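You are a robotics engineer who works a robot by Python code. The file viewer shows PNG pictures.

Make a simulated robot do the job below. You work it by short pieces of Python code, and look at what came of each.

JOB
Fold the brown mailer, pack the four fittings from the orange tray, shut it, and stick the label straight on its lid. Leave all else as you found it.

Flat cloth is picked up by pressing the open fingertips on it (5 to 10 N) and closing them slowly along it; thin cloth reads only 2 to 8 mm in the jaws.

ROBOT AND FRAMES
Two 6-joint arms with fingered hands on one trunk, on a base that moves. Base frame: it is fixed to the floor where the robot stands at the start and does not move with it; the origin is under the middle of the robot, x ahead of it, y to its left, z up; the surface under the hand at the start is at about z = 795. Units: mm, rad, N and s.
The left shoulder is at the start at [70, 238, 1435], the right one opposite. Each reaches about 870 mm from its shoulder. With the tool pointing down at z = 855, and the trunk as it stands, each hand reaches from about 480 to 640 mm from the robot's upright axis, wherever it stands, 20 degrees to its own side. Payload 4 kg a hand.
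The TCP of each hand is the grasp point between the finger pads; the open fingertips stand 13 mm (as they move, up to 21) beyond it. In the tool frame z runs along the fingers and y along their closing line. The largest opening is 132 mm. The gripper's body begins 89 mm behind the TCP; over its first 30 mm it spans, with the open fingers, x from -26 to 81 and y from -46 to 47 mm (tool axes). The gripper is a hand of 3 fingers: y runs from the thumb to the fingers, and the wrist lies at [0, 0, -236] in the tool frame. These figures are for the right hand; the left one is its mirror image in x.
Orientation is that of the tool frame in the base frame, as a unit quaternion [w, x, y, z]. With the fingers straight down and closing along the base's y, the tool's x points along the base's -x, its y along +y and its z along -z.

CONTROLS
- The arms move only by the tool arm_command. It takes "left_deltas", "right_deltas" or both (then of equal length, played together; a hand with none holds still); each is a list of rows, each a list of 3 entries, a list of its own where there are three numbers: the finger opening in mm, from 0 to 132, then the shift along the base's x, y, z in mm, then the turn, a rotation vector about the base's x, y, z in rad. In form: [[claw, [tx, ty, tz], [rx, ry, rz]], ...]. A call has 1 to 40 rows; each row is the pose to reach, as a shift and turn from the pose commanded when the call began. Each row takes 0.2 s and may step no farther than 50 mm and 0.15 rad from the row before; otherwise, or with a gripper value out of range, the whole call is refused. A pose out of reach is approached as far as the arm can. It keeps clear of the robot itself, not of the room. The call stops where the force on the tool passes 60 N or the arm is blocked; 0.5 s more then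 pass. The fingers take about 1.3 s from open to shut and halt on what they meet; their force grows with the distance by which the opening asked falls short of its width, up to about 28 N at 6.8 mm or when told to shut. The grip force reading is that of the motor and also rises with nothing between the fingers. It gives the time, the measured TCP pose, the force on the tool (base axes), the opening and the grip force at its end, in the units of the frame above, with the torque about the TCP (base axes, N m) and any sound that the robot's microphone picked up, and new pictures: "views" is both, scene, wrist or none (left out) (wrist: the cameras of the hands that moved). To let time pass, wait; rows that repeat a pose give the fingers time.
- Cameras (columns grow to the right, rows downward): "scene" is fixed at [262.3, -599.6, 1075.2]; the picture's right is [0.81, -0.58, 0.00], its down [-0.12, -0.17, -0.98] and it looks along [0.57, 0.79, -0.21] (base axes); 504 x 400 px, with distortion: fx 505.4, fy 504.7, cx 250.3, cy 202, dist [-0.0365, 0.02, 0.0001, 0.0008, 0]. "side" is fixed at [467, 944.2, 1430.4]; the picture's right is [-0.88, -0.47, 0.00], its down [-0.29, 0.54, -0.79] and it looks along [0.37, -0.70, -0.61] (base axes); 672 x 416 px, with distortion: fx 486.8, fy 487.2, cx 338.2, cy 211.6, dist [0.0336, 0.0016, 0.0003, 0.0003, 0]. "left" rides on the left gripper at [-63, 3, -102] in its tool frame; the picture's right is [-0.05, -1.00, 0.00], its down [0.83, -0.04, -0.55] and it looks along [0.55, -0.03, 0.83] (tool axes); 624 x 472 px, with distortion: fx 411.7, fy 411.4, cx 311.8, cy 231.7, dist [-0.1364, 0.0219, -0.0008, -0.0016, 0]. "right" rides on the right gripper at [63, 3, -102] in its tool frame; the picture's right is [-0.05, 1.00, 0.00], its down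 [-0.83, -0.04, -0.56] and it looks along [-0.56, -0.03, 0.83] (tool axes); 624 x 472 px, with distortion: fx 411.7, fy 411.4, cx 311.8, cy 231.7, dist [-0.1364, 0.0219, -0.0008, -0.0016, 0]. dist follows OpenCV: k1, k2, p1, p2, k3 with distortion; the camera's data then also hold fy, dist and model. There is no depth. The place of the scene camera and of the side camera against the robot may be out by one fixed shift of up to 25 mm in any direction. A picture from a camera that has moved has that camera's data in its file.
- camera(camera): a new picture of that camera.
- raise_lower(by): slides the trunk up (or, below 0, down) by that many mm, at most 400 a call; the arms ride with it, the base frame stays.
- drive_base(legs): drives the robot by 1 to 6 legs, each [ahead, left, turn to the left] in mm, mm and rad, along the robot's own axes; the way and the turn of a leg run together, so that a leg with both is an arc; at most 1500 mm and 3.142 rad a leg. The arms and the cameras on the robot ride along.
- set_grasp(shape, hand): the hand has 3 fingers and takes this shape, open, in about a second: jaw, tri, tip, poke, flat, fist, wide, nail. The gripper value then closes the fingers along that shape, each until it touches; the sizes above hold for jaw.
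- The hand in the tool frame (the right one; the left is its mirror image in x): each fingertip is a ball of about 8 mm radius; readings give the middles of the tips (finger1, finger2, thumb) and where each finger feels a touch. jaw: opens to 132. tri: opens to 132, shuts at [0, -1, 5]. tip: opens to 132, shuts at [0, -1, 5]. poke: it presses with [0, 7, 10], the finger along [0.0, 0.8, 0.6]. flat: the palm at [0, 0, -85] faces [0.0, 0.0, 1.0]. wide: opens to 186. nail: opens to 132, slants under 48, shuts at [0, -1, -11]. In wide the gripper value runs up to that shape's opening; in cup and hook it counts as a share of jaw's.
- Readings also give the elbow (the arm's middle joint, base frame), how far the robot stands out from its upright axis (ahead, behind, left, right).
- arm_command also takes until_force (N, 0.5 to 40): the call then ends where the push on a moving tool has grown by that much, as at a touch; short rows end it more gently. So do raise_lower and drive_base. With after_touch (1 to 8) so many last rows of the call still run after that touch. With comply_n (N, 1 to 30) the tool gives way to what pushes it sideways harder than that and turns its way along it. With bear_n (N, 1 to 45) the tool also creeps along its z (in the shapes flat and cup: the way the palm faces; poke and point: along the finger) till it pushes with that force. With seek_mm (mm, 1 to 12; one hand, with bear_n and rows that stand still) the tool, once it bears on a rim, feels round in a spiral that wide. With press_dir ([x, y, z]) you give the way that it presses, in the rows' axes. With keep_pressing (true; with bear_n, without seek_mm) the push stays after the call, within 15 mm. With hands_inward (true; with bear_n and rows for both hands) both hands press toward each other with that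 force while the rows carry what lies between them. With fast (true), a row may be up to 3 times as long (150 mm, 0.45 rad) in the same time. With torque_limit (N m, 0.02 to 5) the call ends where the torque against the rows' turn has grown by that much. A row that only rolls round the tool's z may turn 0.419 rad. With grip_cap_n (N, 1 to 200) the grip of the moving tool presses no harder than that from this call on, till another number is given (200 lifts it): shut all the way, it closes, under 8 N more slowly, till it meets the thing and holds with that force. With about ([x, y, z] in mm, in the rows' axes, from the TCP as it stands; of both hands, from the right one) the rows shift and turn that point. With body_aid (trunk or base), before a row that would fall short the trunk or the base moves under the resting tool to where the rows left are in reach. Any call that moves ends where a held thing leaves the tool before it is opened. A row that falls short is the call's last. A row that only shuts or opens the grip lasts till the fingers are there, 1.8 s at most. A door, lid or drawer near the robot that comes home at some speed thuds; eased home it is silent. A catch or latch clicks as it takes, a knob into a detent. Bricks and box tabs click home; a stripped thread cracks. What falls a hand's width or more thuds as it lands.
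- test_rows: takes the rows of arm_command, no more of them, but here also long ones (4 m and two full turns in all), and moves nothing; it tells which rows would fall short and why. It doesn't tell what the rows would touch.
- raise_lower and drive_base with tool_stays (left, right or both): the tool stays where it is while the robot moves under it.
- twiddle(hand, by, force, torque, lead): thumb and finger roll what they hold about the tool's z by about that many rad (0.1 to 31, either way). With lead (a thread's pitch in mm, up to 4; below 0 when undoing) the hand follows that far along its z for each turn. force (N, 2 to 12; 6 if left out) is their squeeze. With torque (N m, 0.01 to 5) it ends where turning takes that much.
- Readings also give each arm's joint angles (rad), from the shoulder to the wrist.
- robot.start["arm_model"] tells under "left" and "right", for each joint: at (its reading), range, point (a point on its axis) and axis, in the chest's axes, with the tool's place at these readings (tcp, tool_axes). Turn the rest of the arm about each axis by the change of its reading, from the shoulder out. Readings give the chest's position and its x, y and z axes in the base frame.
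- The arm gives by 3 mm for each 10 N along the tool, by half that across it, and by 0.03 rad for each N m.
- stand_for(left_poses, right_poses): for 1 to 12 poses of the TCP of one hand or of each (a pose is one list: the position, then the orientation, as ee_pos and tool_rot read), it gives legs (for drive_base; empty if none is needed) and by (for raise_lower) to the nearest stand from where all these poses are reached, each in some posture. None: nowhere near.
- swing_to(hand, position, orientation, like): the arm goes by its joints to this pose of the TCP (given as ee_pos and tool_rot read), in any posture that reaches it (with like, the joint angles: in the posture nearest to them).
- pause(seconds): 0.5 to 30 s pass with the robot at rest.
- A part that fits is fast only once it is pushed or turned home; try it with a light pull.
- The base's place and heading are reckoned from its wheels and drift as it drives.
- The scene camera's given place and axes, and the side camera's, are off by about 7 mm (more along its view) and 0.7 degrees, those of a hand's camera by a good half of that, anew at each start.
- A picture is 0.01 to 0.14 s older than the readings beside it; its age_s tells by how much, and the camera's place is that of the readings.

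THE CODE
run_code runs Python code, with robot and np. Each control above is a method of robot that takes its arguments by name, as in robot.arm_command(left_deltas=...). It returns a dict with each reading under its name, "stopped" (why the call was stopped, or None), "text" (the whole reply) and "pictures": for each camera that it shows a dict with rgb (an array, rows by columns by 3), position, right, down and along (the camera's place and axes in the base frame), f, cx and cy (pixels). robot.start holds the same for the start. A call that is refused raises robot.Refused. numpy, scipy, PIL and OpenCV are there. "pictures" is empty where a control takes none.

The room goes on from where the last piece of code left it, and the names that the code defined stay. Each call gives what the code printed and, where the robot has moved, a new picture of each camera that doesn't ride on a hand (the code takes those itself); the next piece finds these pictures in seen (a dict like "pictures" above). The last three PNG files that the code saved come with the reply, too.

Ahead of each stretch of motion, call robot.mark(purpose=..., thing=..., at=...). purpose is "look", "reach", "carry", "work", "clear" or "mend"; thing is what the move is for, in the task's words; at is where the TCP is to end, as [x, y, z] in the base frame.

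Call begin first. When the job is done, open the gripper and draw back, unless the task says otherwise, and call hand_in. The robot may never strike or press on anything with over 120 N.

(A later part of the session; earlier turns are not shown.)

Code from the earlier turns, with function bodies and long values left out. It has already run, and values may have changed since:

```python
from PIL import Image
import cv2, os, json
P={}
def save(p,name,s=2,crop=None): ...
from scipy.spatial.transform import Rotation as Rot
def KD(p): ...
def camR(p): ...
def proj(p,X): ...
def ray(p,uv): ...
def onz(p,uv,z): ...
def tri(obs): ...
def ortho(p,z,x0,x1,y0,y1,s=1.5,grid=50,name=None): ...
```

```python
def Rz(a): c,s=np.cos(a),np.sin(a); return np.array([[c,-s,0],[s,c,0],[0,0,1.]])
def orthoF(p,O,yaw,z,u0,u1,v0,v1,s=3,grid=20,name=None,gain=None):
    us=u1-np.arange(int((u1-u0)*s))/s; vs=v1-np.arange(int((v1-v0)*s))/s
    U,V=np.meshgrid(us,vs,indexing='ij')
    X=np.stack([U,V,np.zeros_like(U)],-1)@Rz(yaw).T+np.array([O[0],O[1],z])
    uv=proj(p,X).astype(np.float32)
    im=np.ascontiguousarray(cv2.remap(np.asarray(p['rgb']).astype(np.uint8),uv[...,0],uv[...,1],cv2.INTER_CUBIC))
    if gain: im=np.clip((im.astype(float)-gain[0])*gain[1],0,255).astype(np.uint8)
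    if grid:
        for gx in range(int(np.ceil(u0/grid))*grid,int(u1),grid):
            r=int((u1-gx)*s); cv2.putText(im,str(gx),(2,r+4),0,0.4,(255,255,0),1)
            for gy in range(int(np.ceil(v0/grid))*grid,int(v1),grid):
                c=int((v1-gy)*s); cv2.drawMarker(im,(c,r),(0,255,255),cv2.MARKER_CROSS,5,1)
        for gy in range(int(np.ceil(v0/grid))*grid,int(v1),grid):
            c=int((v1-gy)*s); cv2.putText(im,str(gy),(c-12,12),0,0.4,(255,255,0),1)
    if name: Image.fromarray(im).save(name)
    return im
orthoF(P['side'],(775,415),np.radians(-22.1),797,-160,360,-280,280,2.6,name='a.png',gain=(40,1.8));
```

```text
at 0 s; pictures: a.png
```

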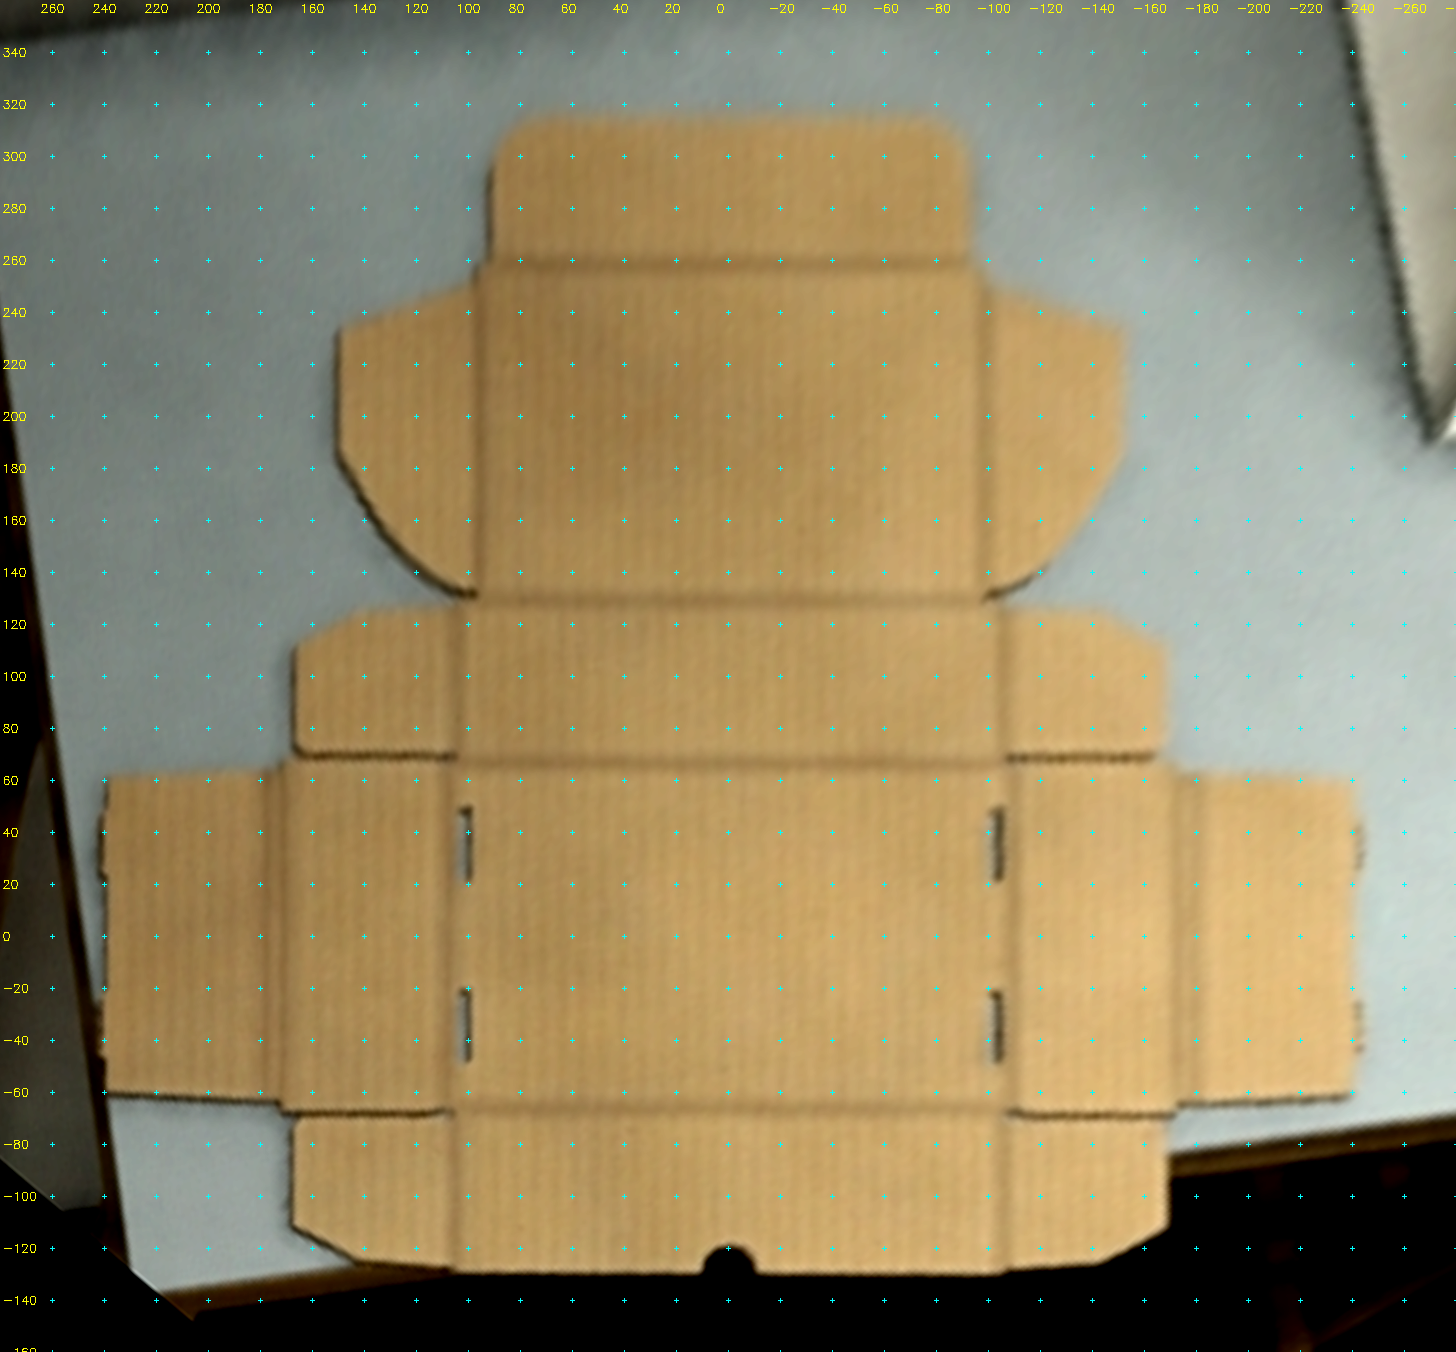

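```python
from scipy.optimize import least_squares
AM=robot.start['arm_model']
def rv(a): return Rot.from_rotvec(a).as_matrix()
def q2R(q): return Rot.from_quat([q[1],q[2],q[3],q[0]]).as_matrix()
def R2q(R): x,y,z,w=Rot.from_matrix(R).as_quat(); return [w,x,y,z]
def unit(v): v=np.asarray(v,float); return v/np.linalg.norm(v)
def rod(ax,a):
    x,y,z=ax; K=np.array([[0,-z,y],[z,0,-x],[-y,x,0]]); return np.eye(3)+np.sin(a)*K+(1-np.cos(a))*K@K
AX={h:[unit(a) if np.linalg.norm(a)>0 else None for a in AM[h]['axis']] for h in AM}
def fk(h,q):
    m=AM[h]; R=np.eye(3); t=np.zeros(3); pts=[]
    for i in range(7):
        p=np.array(m['point'][i]); pts.append(R@p+t)
        if AX[h][i] is None: continue
        Ri=rod(AX[h][i],q[i]-m['at'][i])
        t=R@(p-Ri@p)+t; R=R@Ri
    return R@np.array(m['tcp'])+t, R@np.array(m['tool_axes']).T, pts
IDX=[0,1,3,4,5,6]
def ik(h,p,R,q0):
    lo=np.array([AM[h]['range'][i][0] for i in IDX]); hi=np.array([AM[h]['range'][i][1] for i in IDX])
    def full(x): q=np.zeros(7); q[IDX]=x; return q
    def f(x):
        pp,RR,_=fk(h,full(x)); return np.r_[pp-p,200*Rot.from_matrix(RR@R.T).as_rotvec()]
    s=least_squares(f,np.clip(np.array(q0)[IDX],lo+1e-4,hi-1e-4),bounds=(lo,hi),max_nfev=40)
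    return full(s.x),np.linalg.norm(s.fun),min((s.x-lo).min(),(hi-s.x).min())
for h in ['left','right']:
    p,R,pts=fk(h,robot.start[h+'_joint angles']); print(p,R.round(2))
print(fk('left',[0.475,0,0,1.529,0,-2.0,0])[1].round(2)); print(fk('right',[0.475,0,0,1.529,0,-2.0,0])[1].round(2))
save(P['scene'],'a.png',6,(170,0,370,180))
save(P['side'],'b.png',7,(520,0,672,100))
print(robot.start['text'])
```

```text
[ 322.39287427  413.1949391  -433.39535737] [[-1.  0.  0.]
 [ 0.  1.  0.]
 [-0.  0. -1.]]
[ 540.43745161 -238.76361846 -401.19564713] [[-1. -0.  0.]
 [-0.  1.  0.]
 [-0.  0. -1.]]
[[-0.    1.    0.01]
 [ 1.    0.    0.  ]
 [ 0.    0.01 -1.  ]]
[[ 0.    1.    0.01]
 [ 1.   -0.    0.  ]
 [ 0.    0.01 -1.  ]]
time_s: 0.0
left_ee_pos: [326.3, 414.7, 999.4]
left_tool_rot: [-0.001, 0.0, 1.0, -0.001]
left_contact_force: [-0.4, -0.3, -0.3]
left_moment: [-0.02, 0.01, 0.01]
left_grip_width: 132.2
left_grasp_force: 0.0
left_shape: jaw
left_fingertips: [[-11.3, 73.8, 4.7], [11.6, 73.9, 4.9], [-0.2, -75.1, 4.3]]
left_joint angles: [-0.478, 1.246, 0.0, 2.103, 1.054, -1.314, 2.091]
left_elbow: [51.7, 543.2, 1330.7]
right_ee_pos: [544.7, -236.3, 1032.6]
right_tool_rot: [0.0, 0.0, 1.0, -0.001]
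right_contact_force: [-0.7, -0.4, -0.2]
right_moment: [-0.02, 0.0, -0.01]
right_grip_width: 132.0
right_grasp_force: 0.1
right_shape: jaw
right_fingertips: [[12.5, 74.0, 5.5], [-12.0, 73.8, 5.2], [-0.1, -75.7, 3.1]]
right_joint angles: [0.475, 0.0, 0.0, 1.529, 0.0, -2.002, -1.571]
right_elbow: [244.1, -238.0, 1165.3]
trunk travel left (down, up): [-881.0, 59.0]
robot x, y, heading: [1.9, -1.8, -0.001]
stands out: [583.0, 235.0, 619.0, 322.0]
chest position: [2.4, 1.0, 1435.0]
chest axes: [[1.0, 0.0, -0.002], [0.0, 1.0, -0.001], [0.002, 0.001, 1.0]]
at 0 s; pictures: a.png, b.png
```

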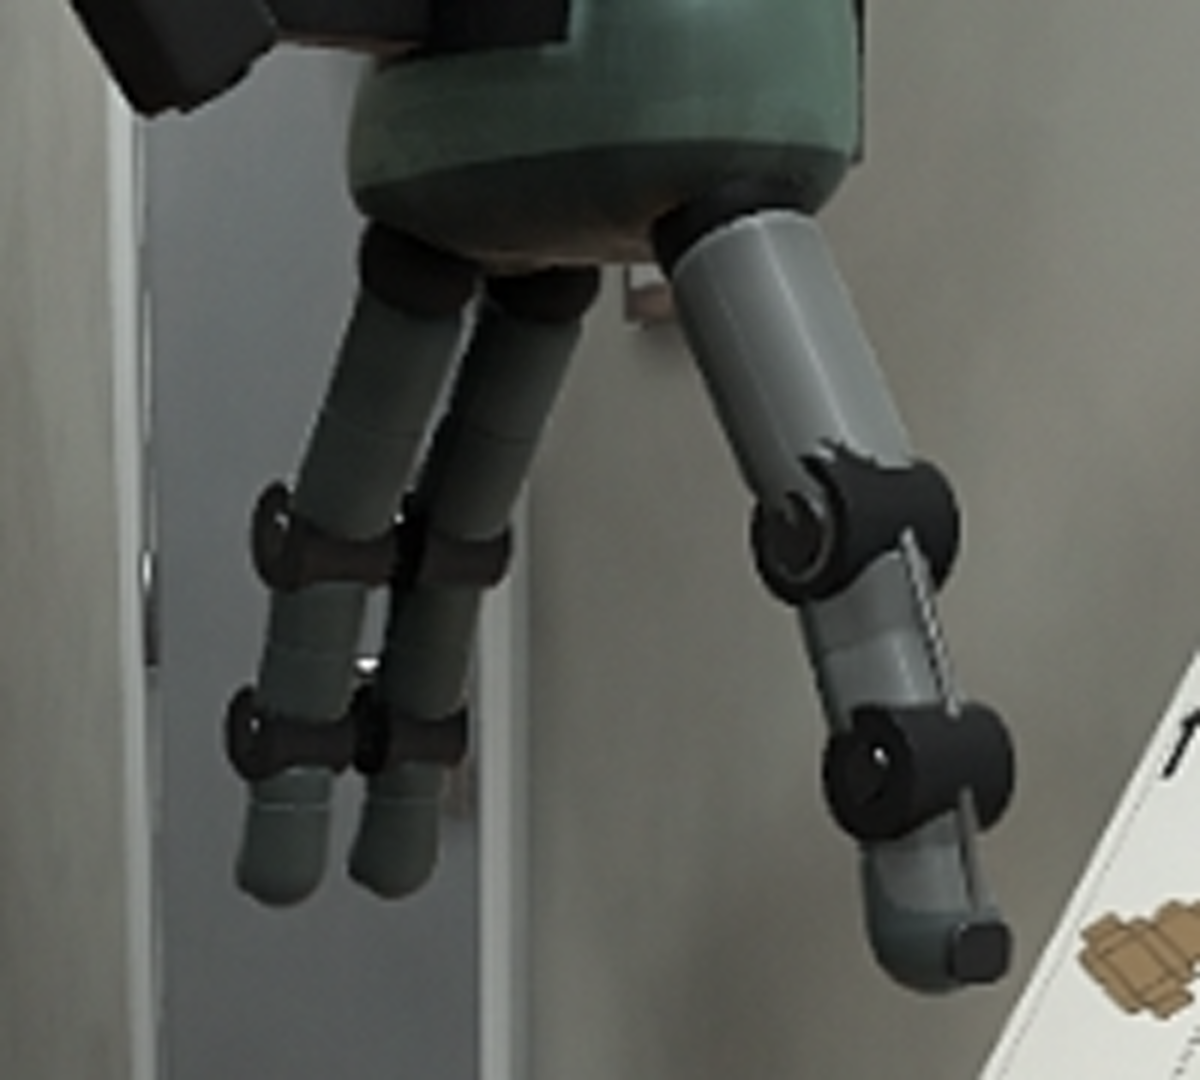

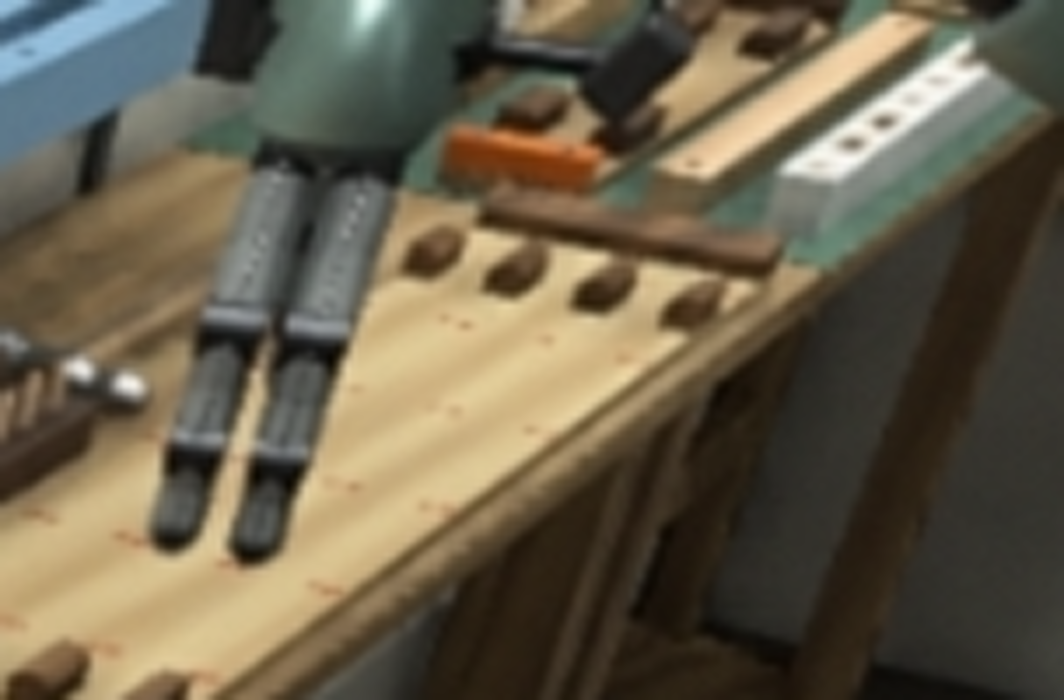

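```python
def ori(h,d,cam):
    """tool z along d, hand camera on the side 'cam'"""
    z=unit(d); c=np.asarray(cam,float); c=unit(c-z*(c@z)); x=c if h=='right' else -c
    return np.array([x,np.cross(z,x),z]).T
def tilt(fwd,left):
    "tool direction: down, leaning ahead by fwd deg and to the left by left deg"
    return unit([np.tan(np.radians(fwd)),np.tan(np.radians(left)),-1])
Q0={'right':[0.4,0.3,0,1.5,0,-1.5,-1.5],'left':[0.4,0.3,0,1.5,0,-1.5,-1.5]}
poses=[('left',(0,80,12),tilt(0,-45)),('right',(-130,-60,-20),tilt(30,15)),('right',(-35,-60,45),tilt(10,15)),
('right',(100,-180,5),tilt(0,0)),('right',(200,-160,5),tilt(0,10)),('right',(0,-250,5),tilt(0,10)),('right',(0,-90,130),tilt(0,20)),('right',(0,-105,30),tilt(0,0)),
('right',(60,-80,60),tilt(0,55)),('left',(0,250,5),tilt(0,-10)),('left',(0,105,30),tilt(0,0)),('left',(0,90,130),tilt(0,-20)),
('right',(100,-120,170),tilt(30,30)),('right',(80,0,250),tilt(30,20)),('right',(-60,0,90),tilt(20,20)),('right',(0,-20,15),tilt(0,0)),
('right',(130,-450,10),tilt(0,0)),('right',(140,-540,10),tilt(0,0)),('right',(60,-720,80),tilt(70,0))]
for su,sv,sh in [(-440,-30,480),(-440,-30,540),(-470,-30,480),(-410,-30,540)]:
    out=[]
    for h,p,d in poses:
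        q,e,m=ik(h,np.array(p)-[su,sv,sh],ori(h,d,[-1,0,0]),Q0[h]); out.append('%.2f'%m if e<1 else 'X%.0f'%e)
    print(su,sv,sh,out)
save(P['left'],'a.png',8,(0,110,110,250))
save(P['left'],'b.png',8,(510,170,624,280))
```

```text
-440 -30 480 ['0.35', 'X58', 'X43', '0.19', '0.29', '0.12', 'X33', 'X30', '0.35', '0.17', '0.03', 'X36', '0.20', 'X78', 'X88', 'X72', '0.36', '0.53', '0.93']
-440 -30 540 ['0.46', 'X41', 'X31', '0.21', 'X9', '0.30', '0.01', 'X18', '0.41', '0.33', '0.08', 'X6', '0.22', 'X75', 'X76', 'X59', '0.56', 'X8', '0.55']
-470 -30 480 ['0.35', 'X54', 'X35', '0.21', 'X10', '0.14', 'X25', 'X21', '0.38', '0.18', '0.07', 'X32', '0.23', 'X69', 'X81', 'X62', '0.44', 'X8', '0.83']
-410 -30 540 ['0.46', 'X44', 'X38', '0.19', '0.29', '0.29', 'X6', 'X27', '0.41', '0.34', '0.04', 'X10', '0.19', 'X83', 'X82', 'X69', '0.48', '0.54', '0.68']
at 0 s; pictures: a.png, b.png
```

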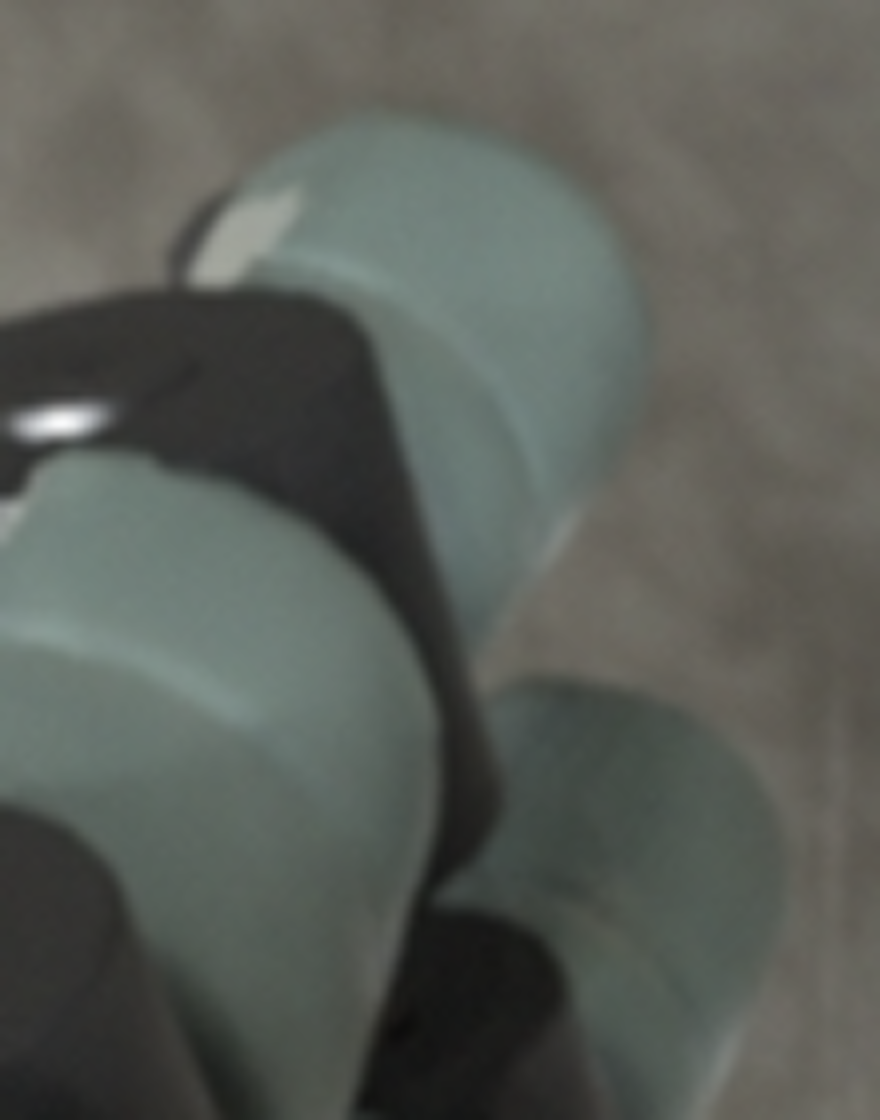

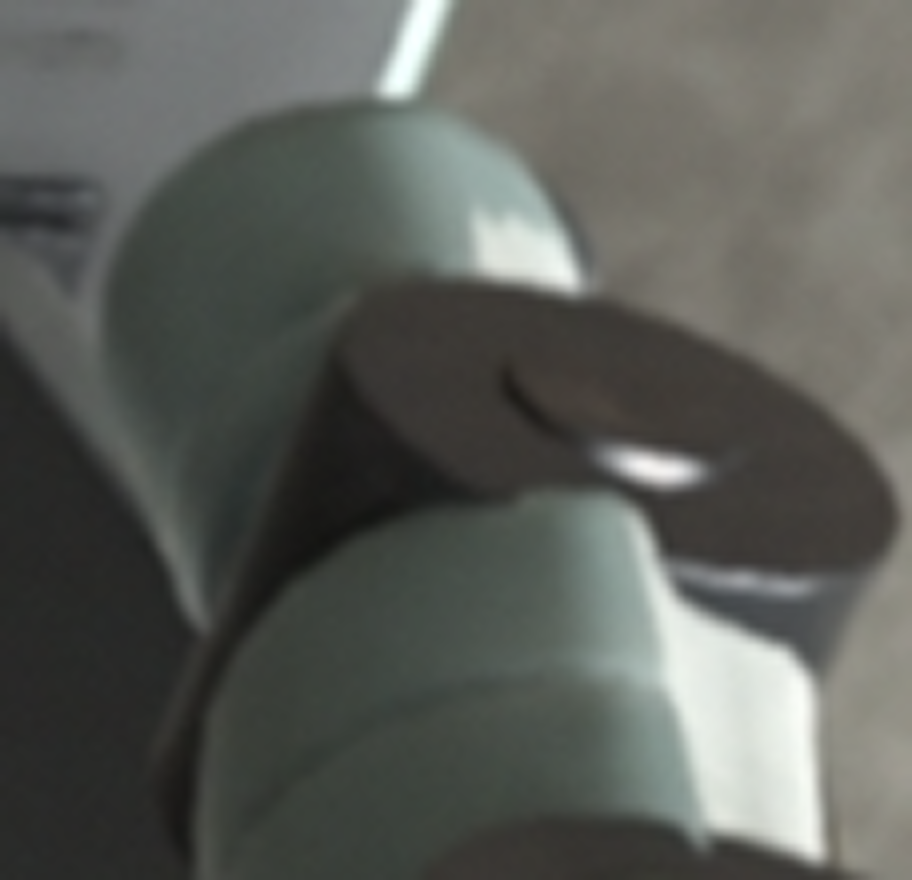

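```python
poses=[('left',(0,80,12),tilt(0,-45)),('right',(-130,-80,-20),tilt(30,30)),('right',(-35,-80,45),tilt(10,30)),
('right',(100,-180,5),tilt(0,0)),('right',(190,-160,5),tilt(10,10)),('right',(0,-250,5),tilt(0,10)),('right',(0,-90,130),tilt(0,25)),('right',(0,-105,30),tilt(0,10)),('right',(0,-105,70),tilt(0,10)),
('right',(60,-80,60),tilt(0,55)),('right',(-30,-100,40),tilt(0,15)),
('right',(100,-120,170),tilt(30,30)),('right',(80,-40,250),tilt(30,35)),('right',(-60,-30,90),tilt(20,35)),('right',(0,-40,15),tilt(0,20))]
for su in (-470,-500,-530):
  for sh in (480,530,580):
    out=[]
    for h,p,d in poses:
        q,e,m=ik(h,np.array(p)-[su,0,sh],ori(h,d,[-1,0,0]),Q0[h]); out.append('%.2f'%m if e<1 else 'X%3.0f'%e)
    print(su,sh,' '.join(out))
```

```text
-470 480 0.35 0.10 0.22 0.27 0.33 0.15 X 25 0.10 X  1 0.36 0.06 0.31 0.04 X  8 0.05
-470 530 0.43 0.17 0.25 0.29 0.34 0.30 0.01 0.13 0.11 0.45 0.14 0.35 0.06 0.00 0.09
-470 580 0.42 0.22 0.27 0.30 X 11 0.45 0.15 0.17 0.14 0.47 0.18 0.36 0.09 0.08 0.13
-500 480 0.37 0.13 0.24 0.29 0.34 0.18 X 17 0.13 0.02 0.39 0.08 0.35 0.09 X  2 0.09
-500 530 0.42 0.19 0.26 0.30 X 12 0.33 0.05 0.16 0.14 0.47 0.17 0.36 0.11 0.05 0.12
-500 580 0.42 0.23 0.28 0.31 X 30 0.48 0.18 0.19 0.17 0.46 0.20 0.36 0.13 0.11 0.15
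-530 480 0.40 0.15 0.26 0.30 X 16 0.22 X  7 0.16 0.06 0.42 0.11 0.36 0.14 0.04 0.12
-530 530 0.42 0.20 0.28 0.31 X 31 0.36 0.09 0.19 0.17 0.46 0.20 0.36 0.15 0.09 0.15
-530 580 0.42 0.24 0.29 X 15 X 50 0.51 0.23 0.21 0.19 X  8 0.22 0.37 0.16 0.14 0.17
at 0 s; pictures: none, as the robot has not moved
```

```python
BO=np.array([775.,413.5,795.]); BY=np.radians(-22.1)
def W(p): return BO+Rz(BY)@np.asarray(p,float)
def B(p): return Rz(BY).T@(np.asarray(p,float)-BO)
S=dict(robot.start); LOG=[]
def upd(r):
    for k,v in r.items():
        if k!='pictures': S[k]=v
    return r
def leg_to(xy,hd):
    x,y,h=S['robot x, y, heading']; d=Rz(h).T[:2,:2]@(np.array(xy[:2])-[x,y]); th=hd-h
    if abs(th)>1e-4:
        M=np.array([[np.sin(th),-(1-np.cos(th))],[1-np.cos(th),np.sin(th)]])/th; d=np.linalg.solve(M,d)
    return [float(d[0]),float(d[1]),float(th)]
leg=leg_to(W((-490,0,0)),BY); print(leg)
robot.mark(purpose='reach',thing='brown mailer',at=W((55,-236,150)).tolist())
r=upd(robot.drive_base(legs=[leg])); print(r['stopped'],r['robot x, y, heading'])
r=upd(robot.raise_lower(by=-85)); print(r['text'])
def cam(c):
    p=robot.camera(camera=c)['pictures'][c]; p['S']=dict(S); p['name']=c; LOG.append(p); return p
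pr=cam('right'); save(pr,'r.png',2)
```

```text
[199.15374315582292, 653.8168968809397, -0.38471776469074687]
None [319.5, 593.3, -0.393]
time_s: 5.5
left_ee_pos: [779.9, 852.9, 914.7]
left_tool_rot: [-0.001, 0.197, 0.98, 0.0]
left_contact_force: [0.5, 0.3, 0.1]
left_moment: [0.02, 0.01, -0.02]
left_grip_width: 132.2
left_grasp_force: 0.1
left_shape: jaw
left_fingertips: [[-11.3, 73.8, 4.7], [11.6, 73.9, 4.9], [-0.2, -75.1, 4.3]]
left_joint angles: [-0.476, 1.248, 0.0, 2.105, 1.058, -1.316, 2.093]
left_elbow: [573.8, 1077.4, 1246.8]
right_ee_pos: [730.9, 168.3, 946.4]
right_tool_rot: [0.0, 0.195, 0.981, 0.0]
right_contact_force: [0.1, -0.8, -0.9]
right_moment: [0.01, -0.02, 0.01]
right_grip_width: 132.0
right_grasp_force: 0.1
right_shape: jaw
right_fingertips: [[12.5, 74.0, 5.5], [-12.0, 73.8, 5.2], [-0.1, -75.7, 3.1]]
right_joint angles: [0.476, 0.0, 0.0, 1.531, -0.002, -2.005, -1.573]
right_elbow: [454.0, 281.1, 1081.2]
trunk travel left (down, up): [-796.0, 144.0]
robot x, y, heading: [319.7, 593.4, -0.393]
stands out: [583.0, 241.0, 619.0, 323.0]
chest position: [322.7, 596.1, 1350.0]
chest axes: [[0.9233, -0.3841, -0.0021], [0.3841, 0.9233, -0.001], [0.0023, 0.0001, 1.0]]
at 5 s; pictures: scene, side, r.png
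```

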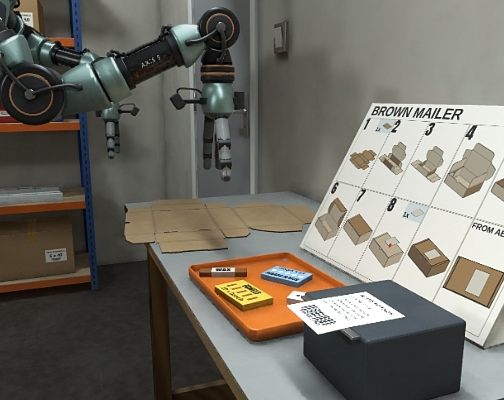

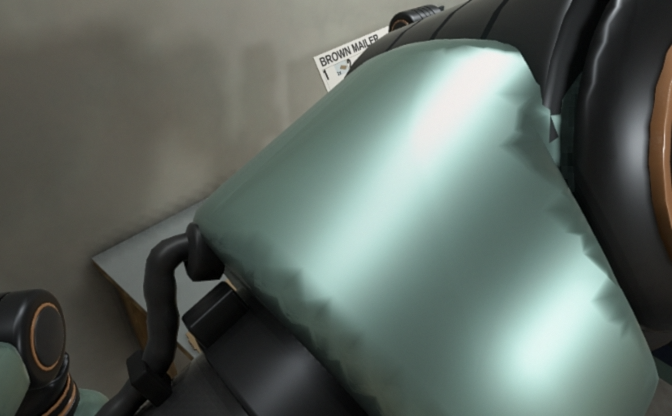

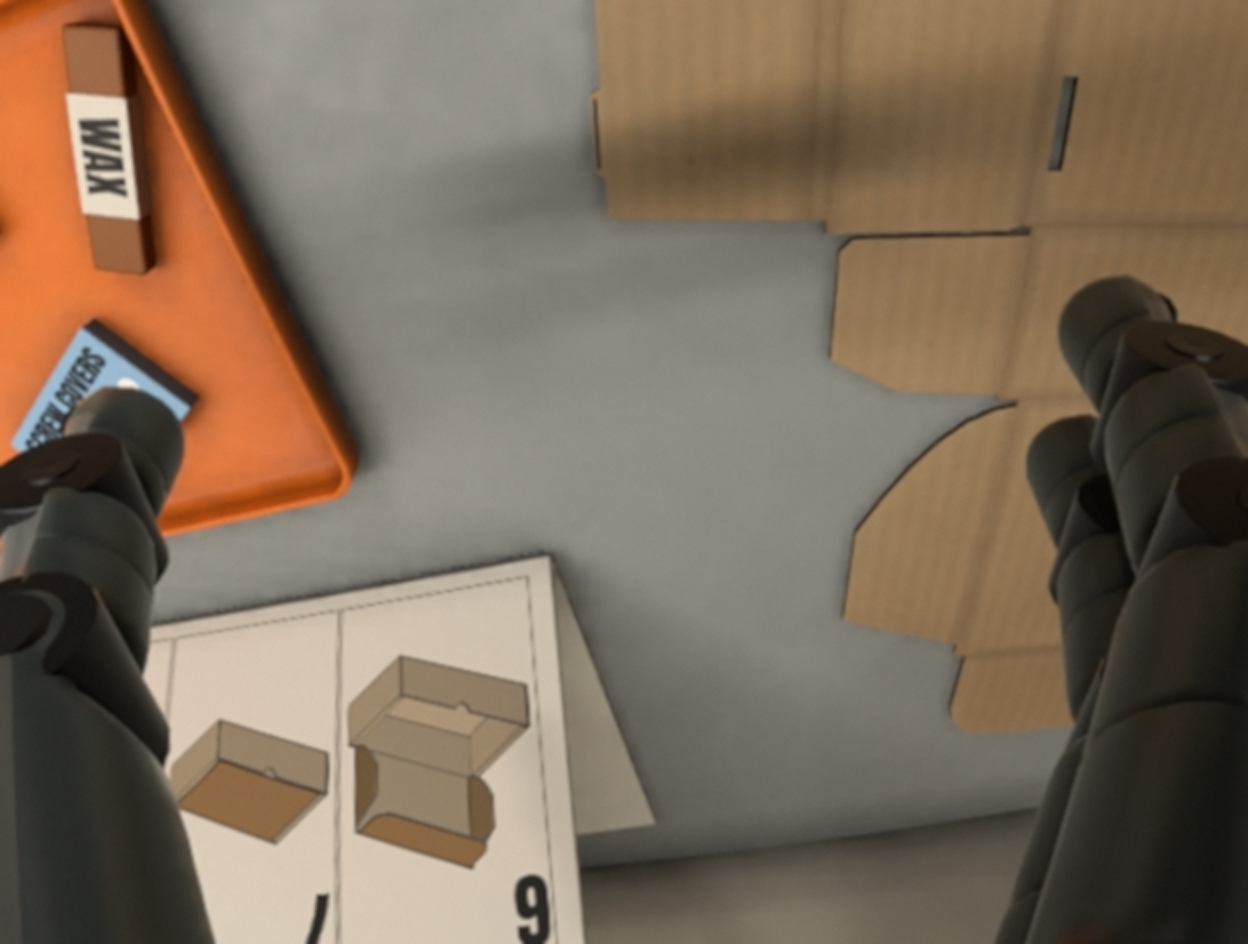

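```python
orthoF(pr,BO,BY,797,0,340,-320,-40,4,name='a.png',gain=(30,1.6));
save(pr,'b.png',6,(280,20,560,220))
```

```text
at 5 s; pictures: a.png, b.png
```

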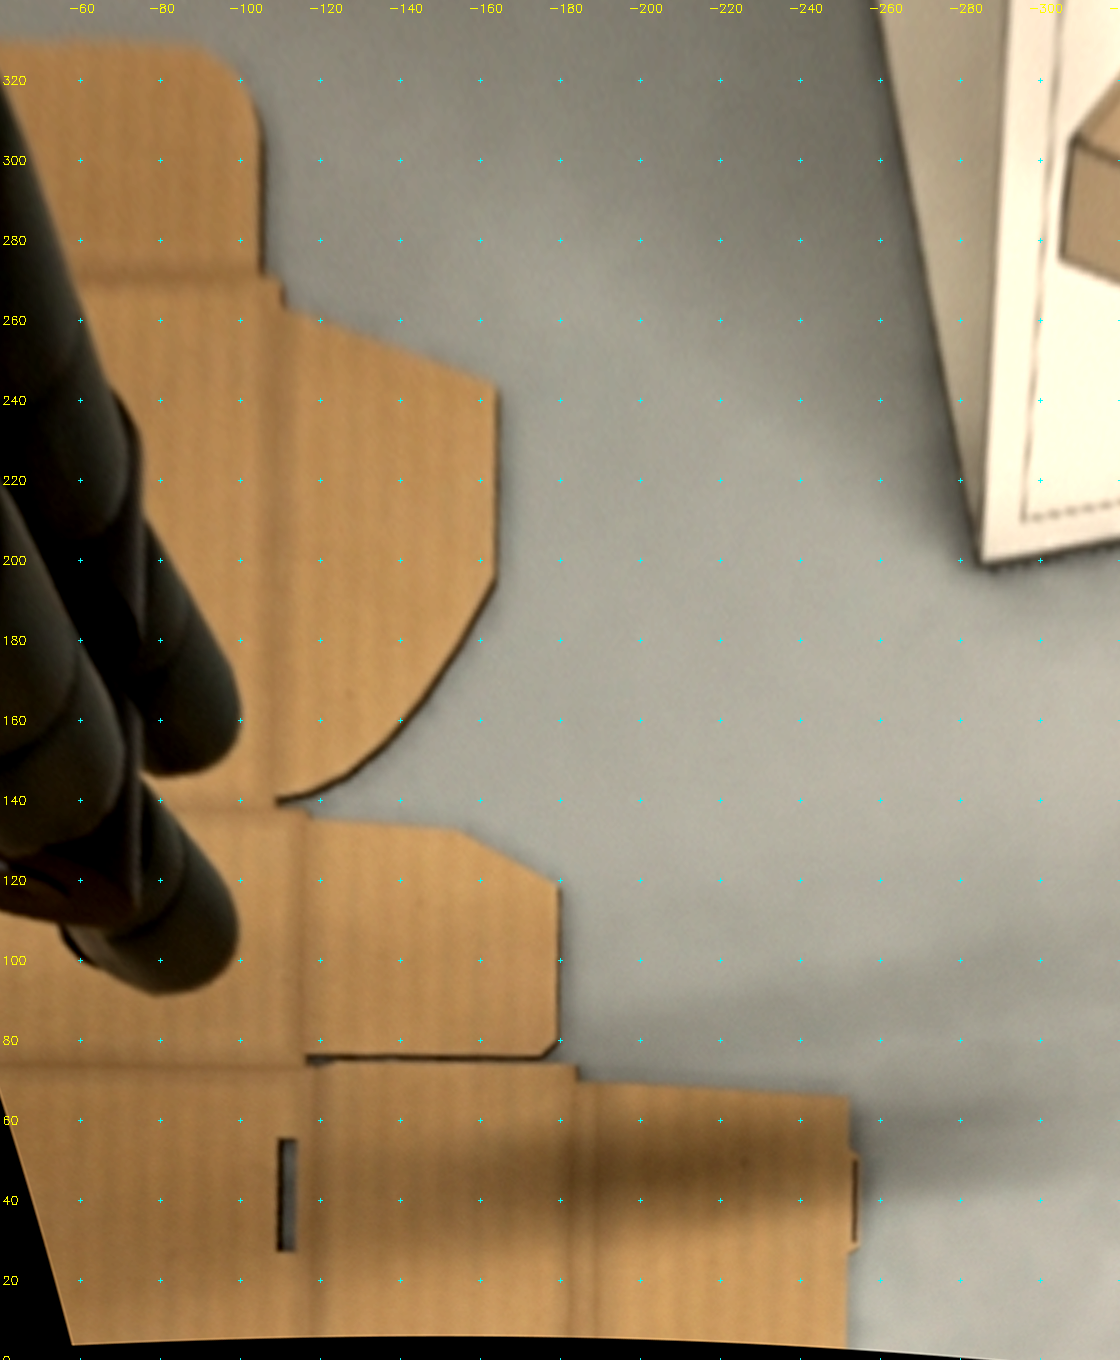

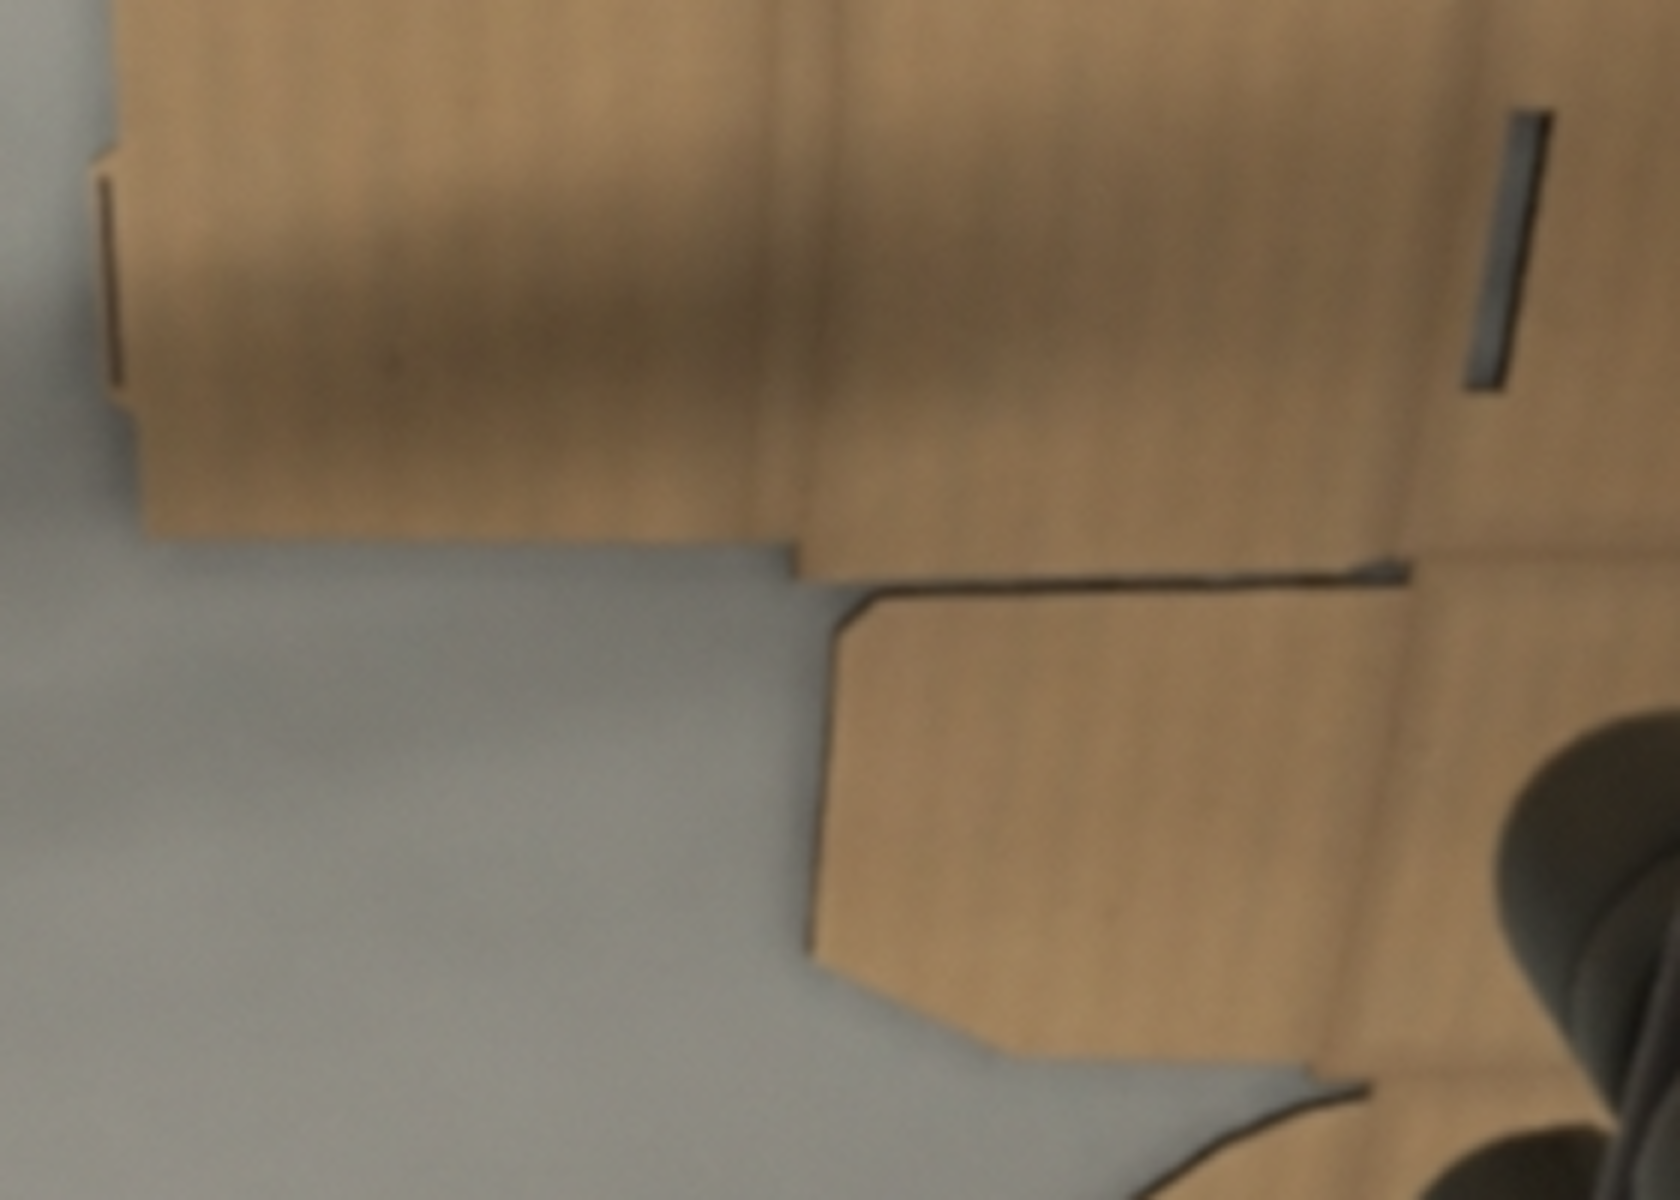

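```python
from scipy.interpolate import PchipInterpolator
from scipy.spatial.transform import Slerp
CMD={}
def sync(h=None):
    for hh in ([h] if h else ['left','right']):
        CMD[hh]=[np.array(S[hh+'_ee_pos'],float),q2R(S[hh+'_tool_rot']),CMD[hh][2] if hh in CMD else 132.]
sync()
def WR(Rb): return Rz(BY)@Rb
def wp(h,p,d=None,g=None,c=(-1,0,0),R=None):
    "waypoint given in the box frame"
    return (W(p), WR(R) if R is not None else (None if d is None else WR(ori(h,d,c))), g)
def dense(h,wps,step,rstep,gstep=22):
    P_=[CMD[h][0]];R_=[CMD[h][1]];G_=[CMD[h][2]]
    for p,R,g in wps:
        P_.append(np.array(p,float));R_.append(R_[-1] if R is None else R);G_.append(G_[-1] if g is None else g)
    st=np.broadcast_to(step,(len(wps),))
    T=[0]
    for i in range(len(wps)):
        a=np.linalg.norm(Rot.from_matrix(R_[i+1]@R_[i].T).as_rotvec())
        T.append(T[-1]+max(np.linalg.norm(P_[i+1]-P_[i])/st[i],a/rstep,abs(G_[i+1]-G_[i])/gstep,0.05))
    return np.array(T),PchipInterpolator(T,np.array(P_)),Slerp(T,Rot.from_matrix(np.array(R_))),np.array(G_,float)
def plan(paths,step=30,rstep=0.12,ease=2.0):
    D={h:dense(h,w,step[h] if isinstance(step,dict) else step,rstep) for h,w in paths.items()}
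    n=max(1,int(np.ceil(max(d[0][-1] for d in D.values())+ease)))
    while True:
        k=np.arange(n)+0.5; w=np.minimum(1,np.minimum(k,n-k)/max(ease,1e-3)); s=np.cumsum(w)/w.sum()
        out={};ok=True
        for h,(T,fp,fr,G) in D.items():
            t=np.clip(s*T[-1],0,T[-1]); ps=fp(t); Rs=fr(t).as_matrix(); gs=np.interp(t,T,G)
            out[h]=list(zip(ps,Rs,gs))
            pp=np.vstack([CMD[h][0],ps]); RR=[CMD[h][1]]+list(Rs)
            if np.linalg.norm(np.diff(pp,axis=0),axis=1).max()>48 or max(np.linalg.norm(Rot.from_matrix(RR[i+1]@RR[i].T).as_rotvec()) for i in range(n))>0.147: ok=False
        if ok: return out
        n+=1
def torows(h,seq):
    p0,R0,_=CMD[h]
    return [[float(np.clip(g,0,186)),(p-p0).tolist(),Rot.from_matrix(R@R0.T).as_rotvec().tolist()] for p,R,g in seq]
def chest(): return np.array(S['chest position']),np.array(S['chest axes']).T
def check(pl,verbose=True):
    c,Rc=chest(); ok=True
    for h,seq in pl.items():
        q=np.array(S[h+'_joint angles']); worst=(9,0); emax=0; dq=0
        for i,(p,R,g) in enumerate(seq):
            q2,e,m=ik(h,Rc.T@(p-c),Rc.T@R,q); dq=max(dq,abs(q2-q).max()); q=q2; emax=max(emax,e)
            if m<worst[0]: worst=(m,i)
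        if verbose: print(h,'rows',len(seq),'min margin %.2f at %d, err %.1f, max dq %.2f'%(worst[0],worst[1],emax,dq),'q',q.round(2))
        ok&=emax<2
    return ok
def test(pl):
    r=robot.test_rows(**{h+'_deltas':torows(h,s[:40]) for h,s in pl.items()}); print(r['text'][:600]); return r
def show(hs=('left','right')):
    for h in hs:
        Rb=Rz(BY).T@q2R(S[h+'_tool_rot'])
        print(h,'B',B(S[h+'_ee_pos']).round(1),'cmd',B(CMD[h][0]).round(1),'z',Rb[:,2].round(2),'F',(Rz(BY).T@S[h+'_contact_force']).round(1),'w',S[h+'_grip_width'],'gf',S[h+'_grasp_force'])
STD=set(robot.start.keys())|{'pictures'}
def run(pl,quiet=False,**kw):
    n=len(next(iter(pl.values())))
    for a in range(0,n,40):
        r=upd(robot.arm_command(**{h+'_deltas':torows(h,s[a:a+40]) for h,s in pl.items()},**kw))
        extra={k:v for k,v in r.items() if k not in STD}
        if r['stopped'] or extra: print('stopped:',r['stopped'],extra)
        for h,s in pl.items():
            CMD[h]=list(s[a:a+40][-1])
            if r['stopped'] or 'bear_n' in kw or 'comply_n' in kw: sync(h)
        if r['stopped']: break
    if not quiet: print('t',S['time_s']); show(pl.keys())
    return r
def go(h,wps,step=30,rstep=0.12,ease=2.0,quiet=False,**kw):
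    pl=plan({h:wps},step,rstep,ease)
    if not check(pl,not quiet): raise Exception('IK')
    return run(pl,quiet=quiet,**kw)
def mark(purpose,thing,p): robot.mark(purpose=purpose,thing=thing,at=[float(x) for x in W(p)])
BO=W((6,-10,0))
show()
pl=plan({'left':[wp('left',(-110,260,140),tilt(0,-10),c=(0,-1,0)),wp('left',(-60,140,130),tilt(0,-28))],
         'right':[wp('right',(-150,-140,80),tilt(20,28))]},step=30,rstep=0.135)
check(pl); test(pl);
```

```text
left B [-166.8  419.   119.7] cmd [-166.8  419.   119.7] z [-0. -0. -1.] F [0.4 0.5 0.1] w 132.2 gf 0.1
right B [  45.4 -233.8  151.4] cmd [  45.4 -233.8  151.4] z [ 0.  0. -1.] F [ 0.4 -0.7 -0.9] w 132.0 gf 0.1
left rows 26 min margin 0.00 at 12, err 0.7, max dq 0.16 q [ 0.11  0.04  0.    1.88  0.56 -1.92 -1.35]
right rows 26 min margin 0.01 at 0, err 0.0, max dq 0.05 q [-0.44  0.08  0.    2.19  0.53 -1.4  -1.45]
every row is in reach
left fingertips at the last pose, as now bent (base frame): [[735.0, 496.0, 956.0], [758.0, 487.0, 956.0], [796.0, 614.0, 887.0]]
right fingertips at the last pose, as now bent (base frame): [[600.0, 395.0, 903.0], [620.0, 383.0, 909.0], [560.0, 267.0, 837.0]]
at 5 s; pictures: scene, side
```

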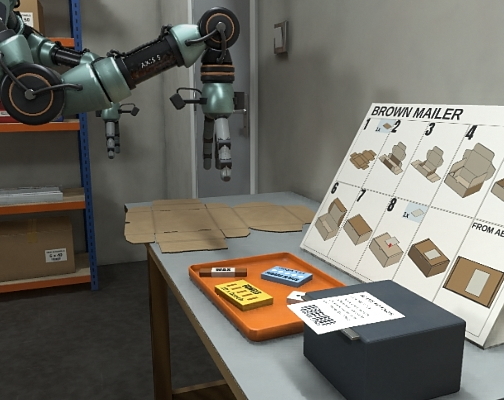

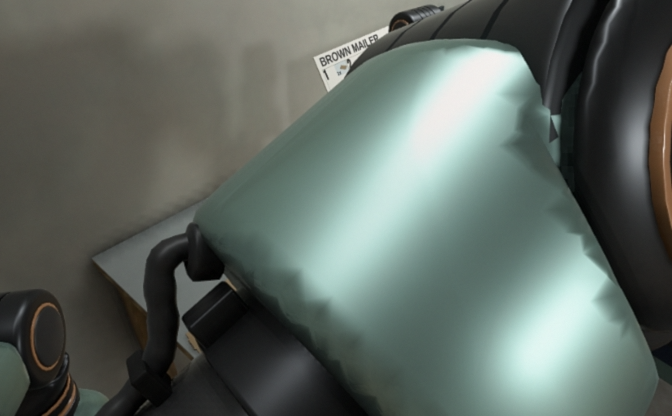

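```python
pl=plan({'left':[wp('left',(-100,270,125),tilt(10,-15),c=(0,-1,0)),wp('left',(-60,140,120),tilt(5,-32))],
         'right':[wp('right',(-150,-140,80),tilt(18,28))]},step=30,rstep=0.135)
check(pl)
mark('reach','brown mailer',(-60,140,120))
run(pl)
pL=cam('left');pR=cam('right');save(pL,'l.png');save(pR,'r.png')
```

```text
left rows 26 min margin 0.23 at 25, err 0.0, max dq 0.15 q [ 0.04  0.09  0.    1.89  0.67 -1.78 -1.35]
right rows 26 min margin 0.01 at 0, err 0.0, max dq 0.04 q [-0.42  0.09  0.    2.18  0.54 -1.44 -1.45]
stopped: None {"left joints allow a turn about the tool's z of": [1.571, -4.189], "right joints allow a turn about the tool's z of": [4.363, -1.571]}
t 11.7
left B [-61.8 139.5 121.3] cmd [-60. 140. 120.] z [ 0.07 -0.53 -0.85] F [-0.6 -0.2 -0.4] w 132.2 gf 0.0
right B [-151.7 -141.9   81.5] cmd [-150. -140.   80.] z [ 0.27  0.45 -0.85] F [0.6 0.2 0. ] w 132.0 gf 0.0
at 12 s; pictures: scene, side, l.png, r.png
```

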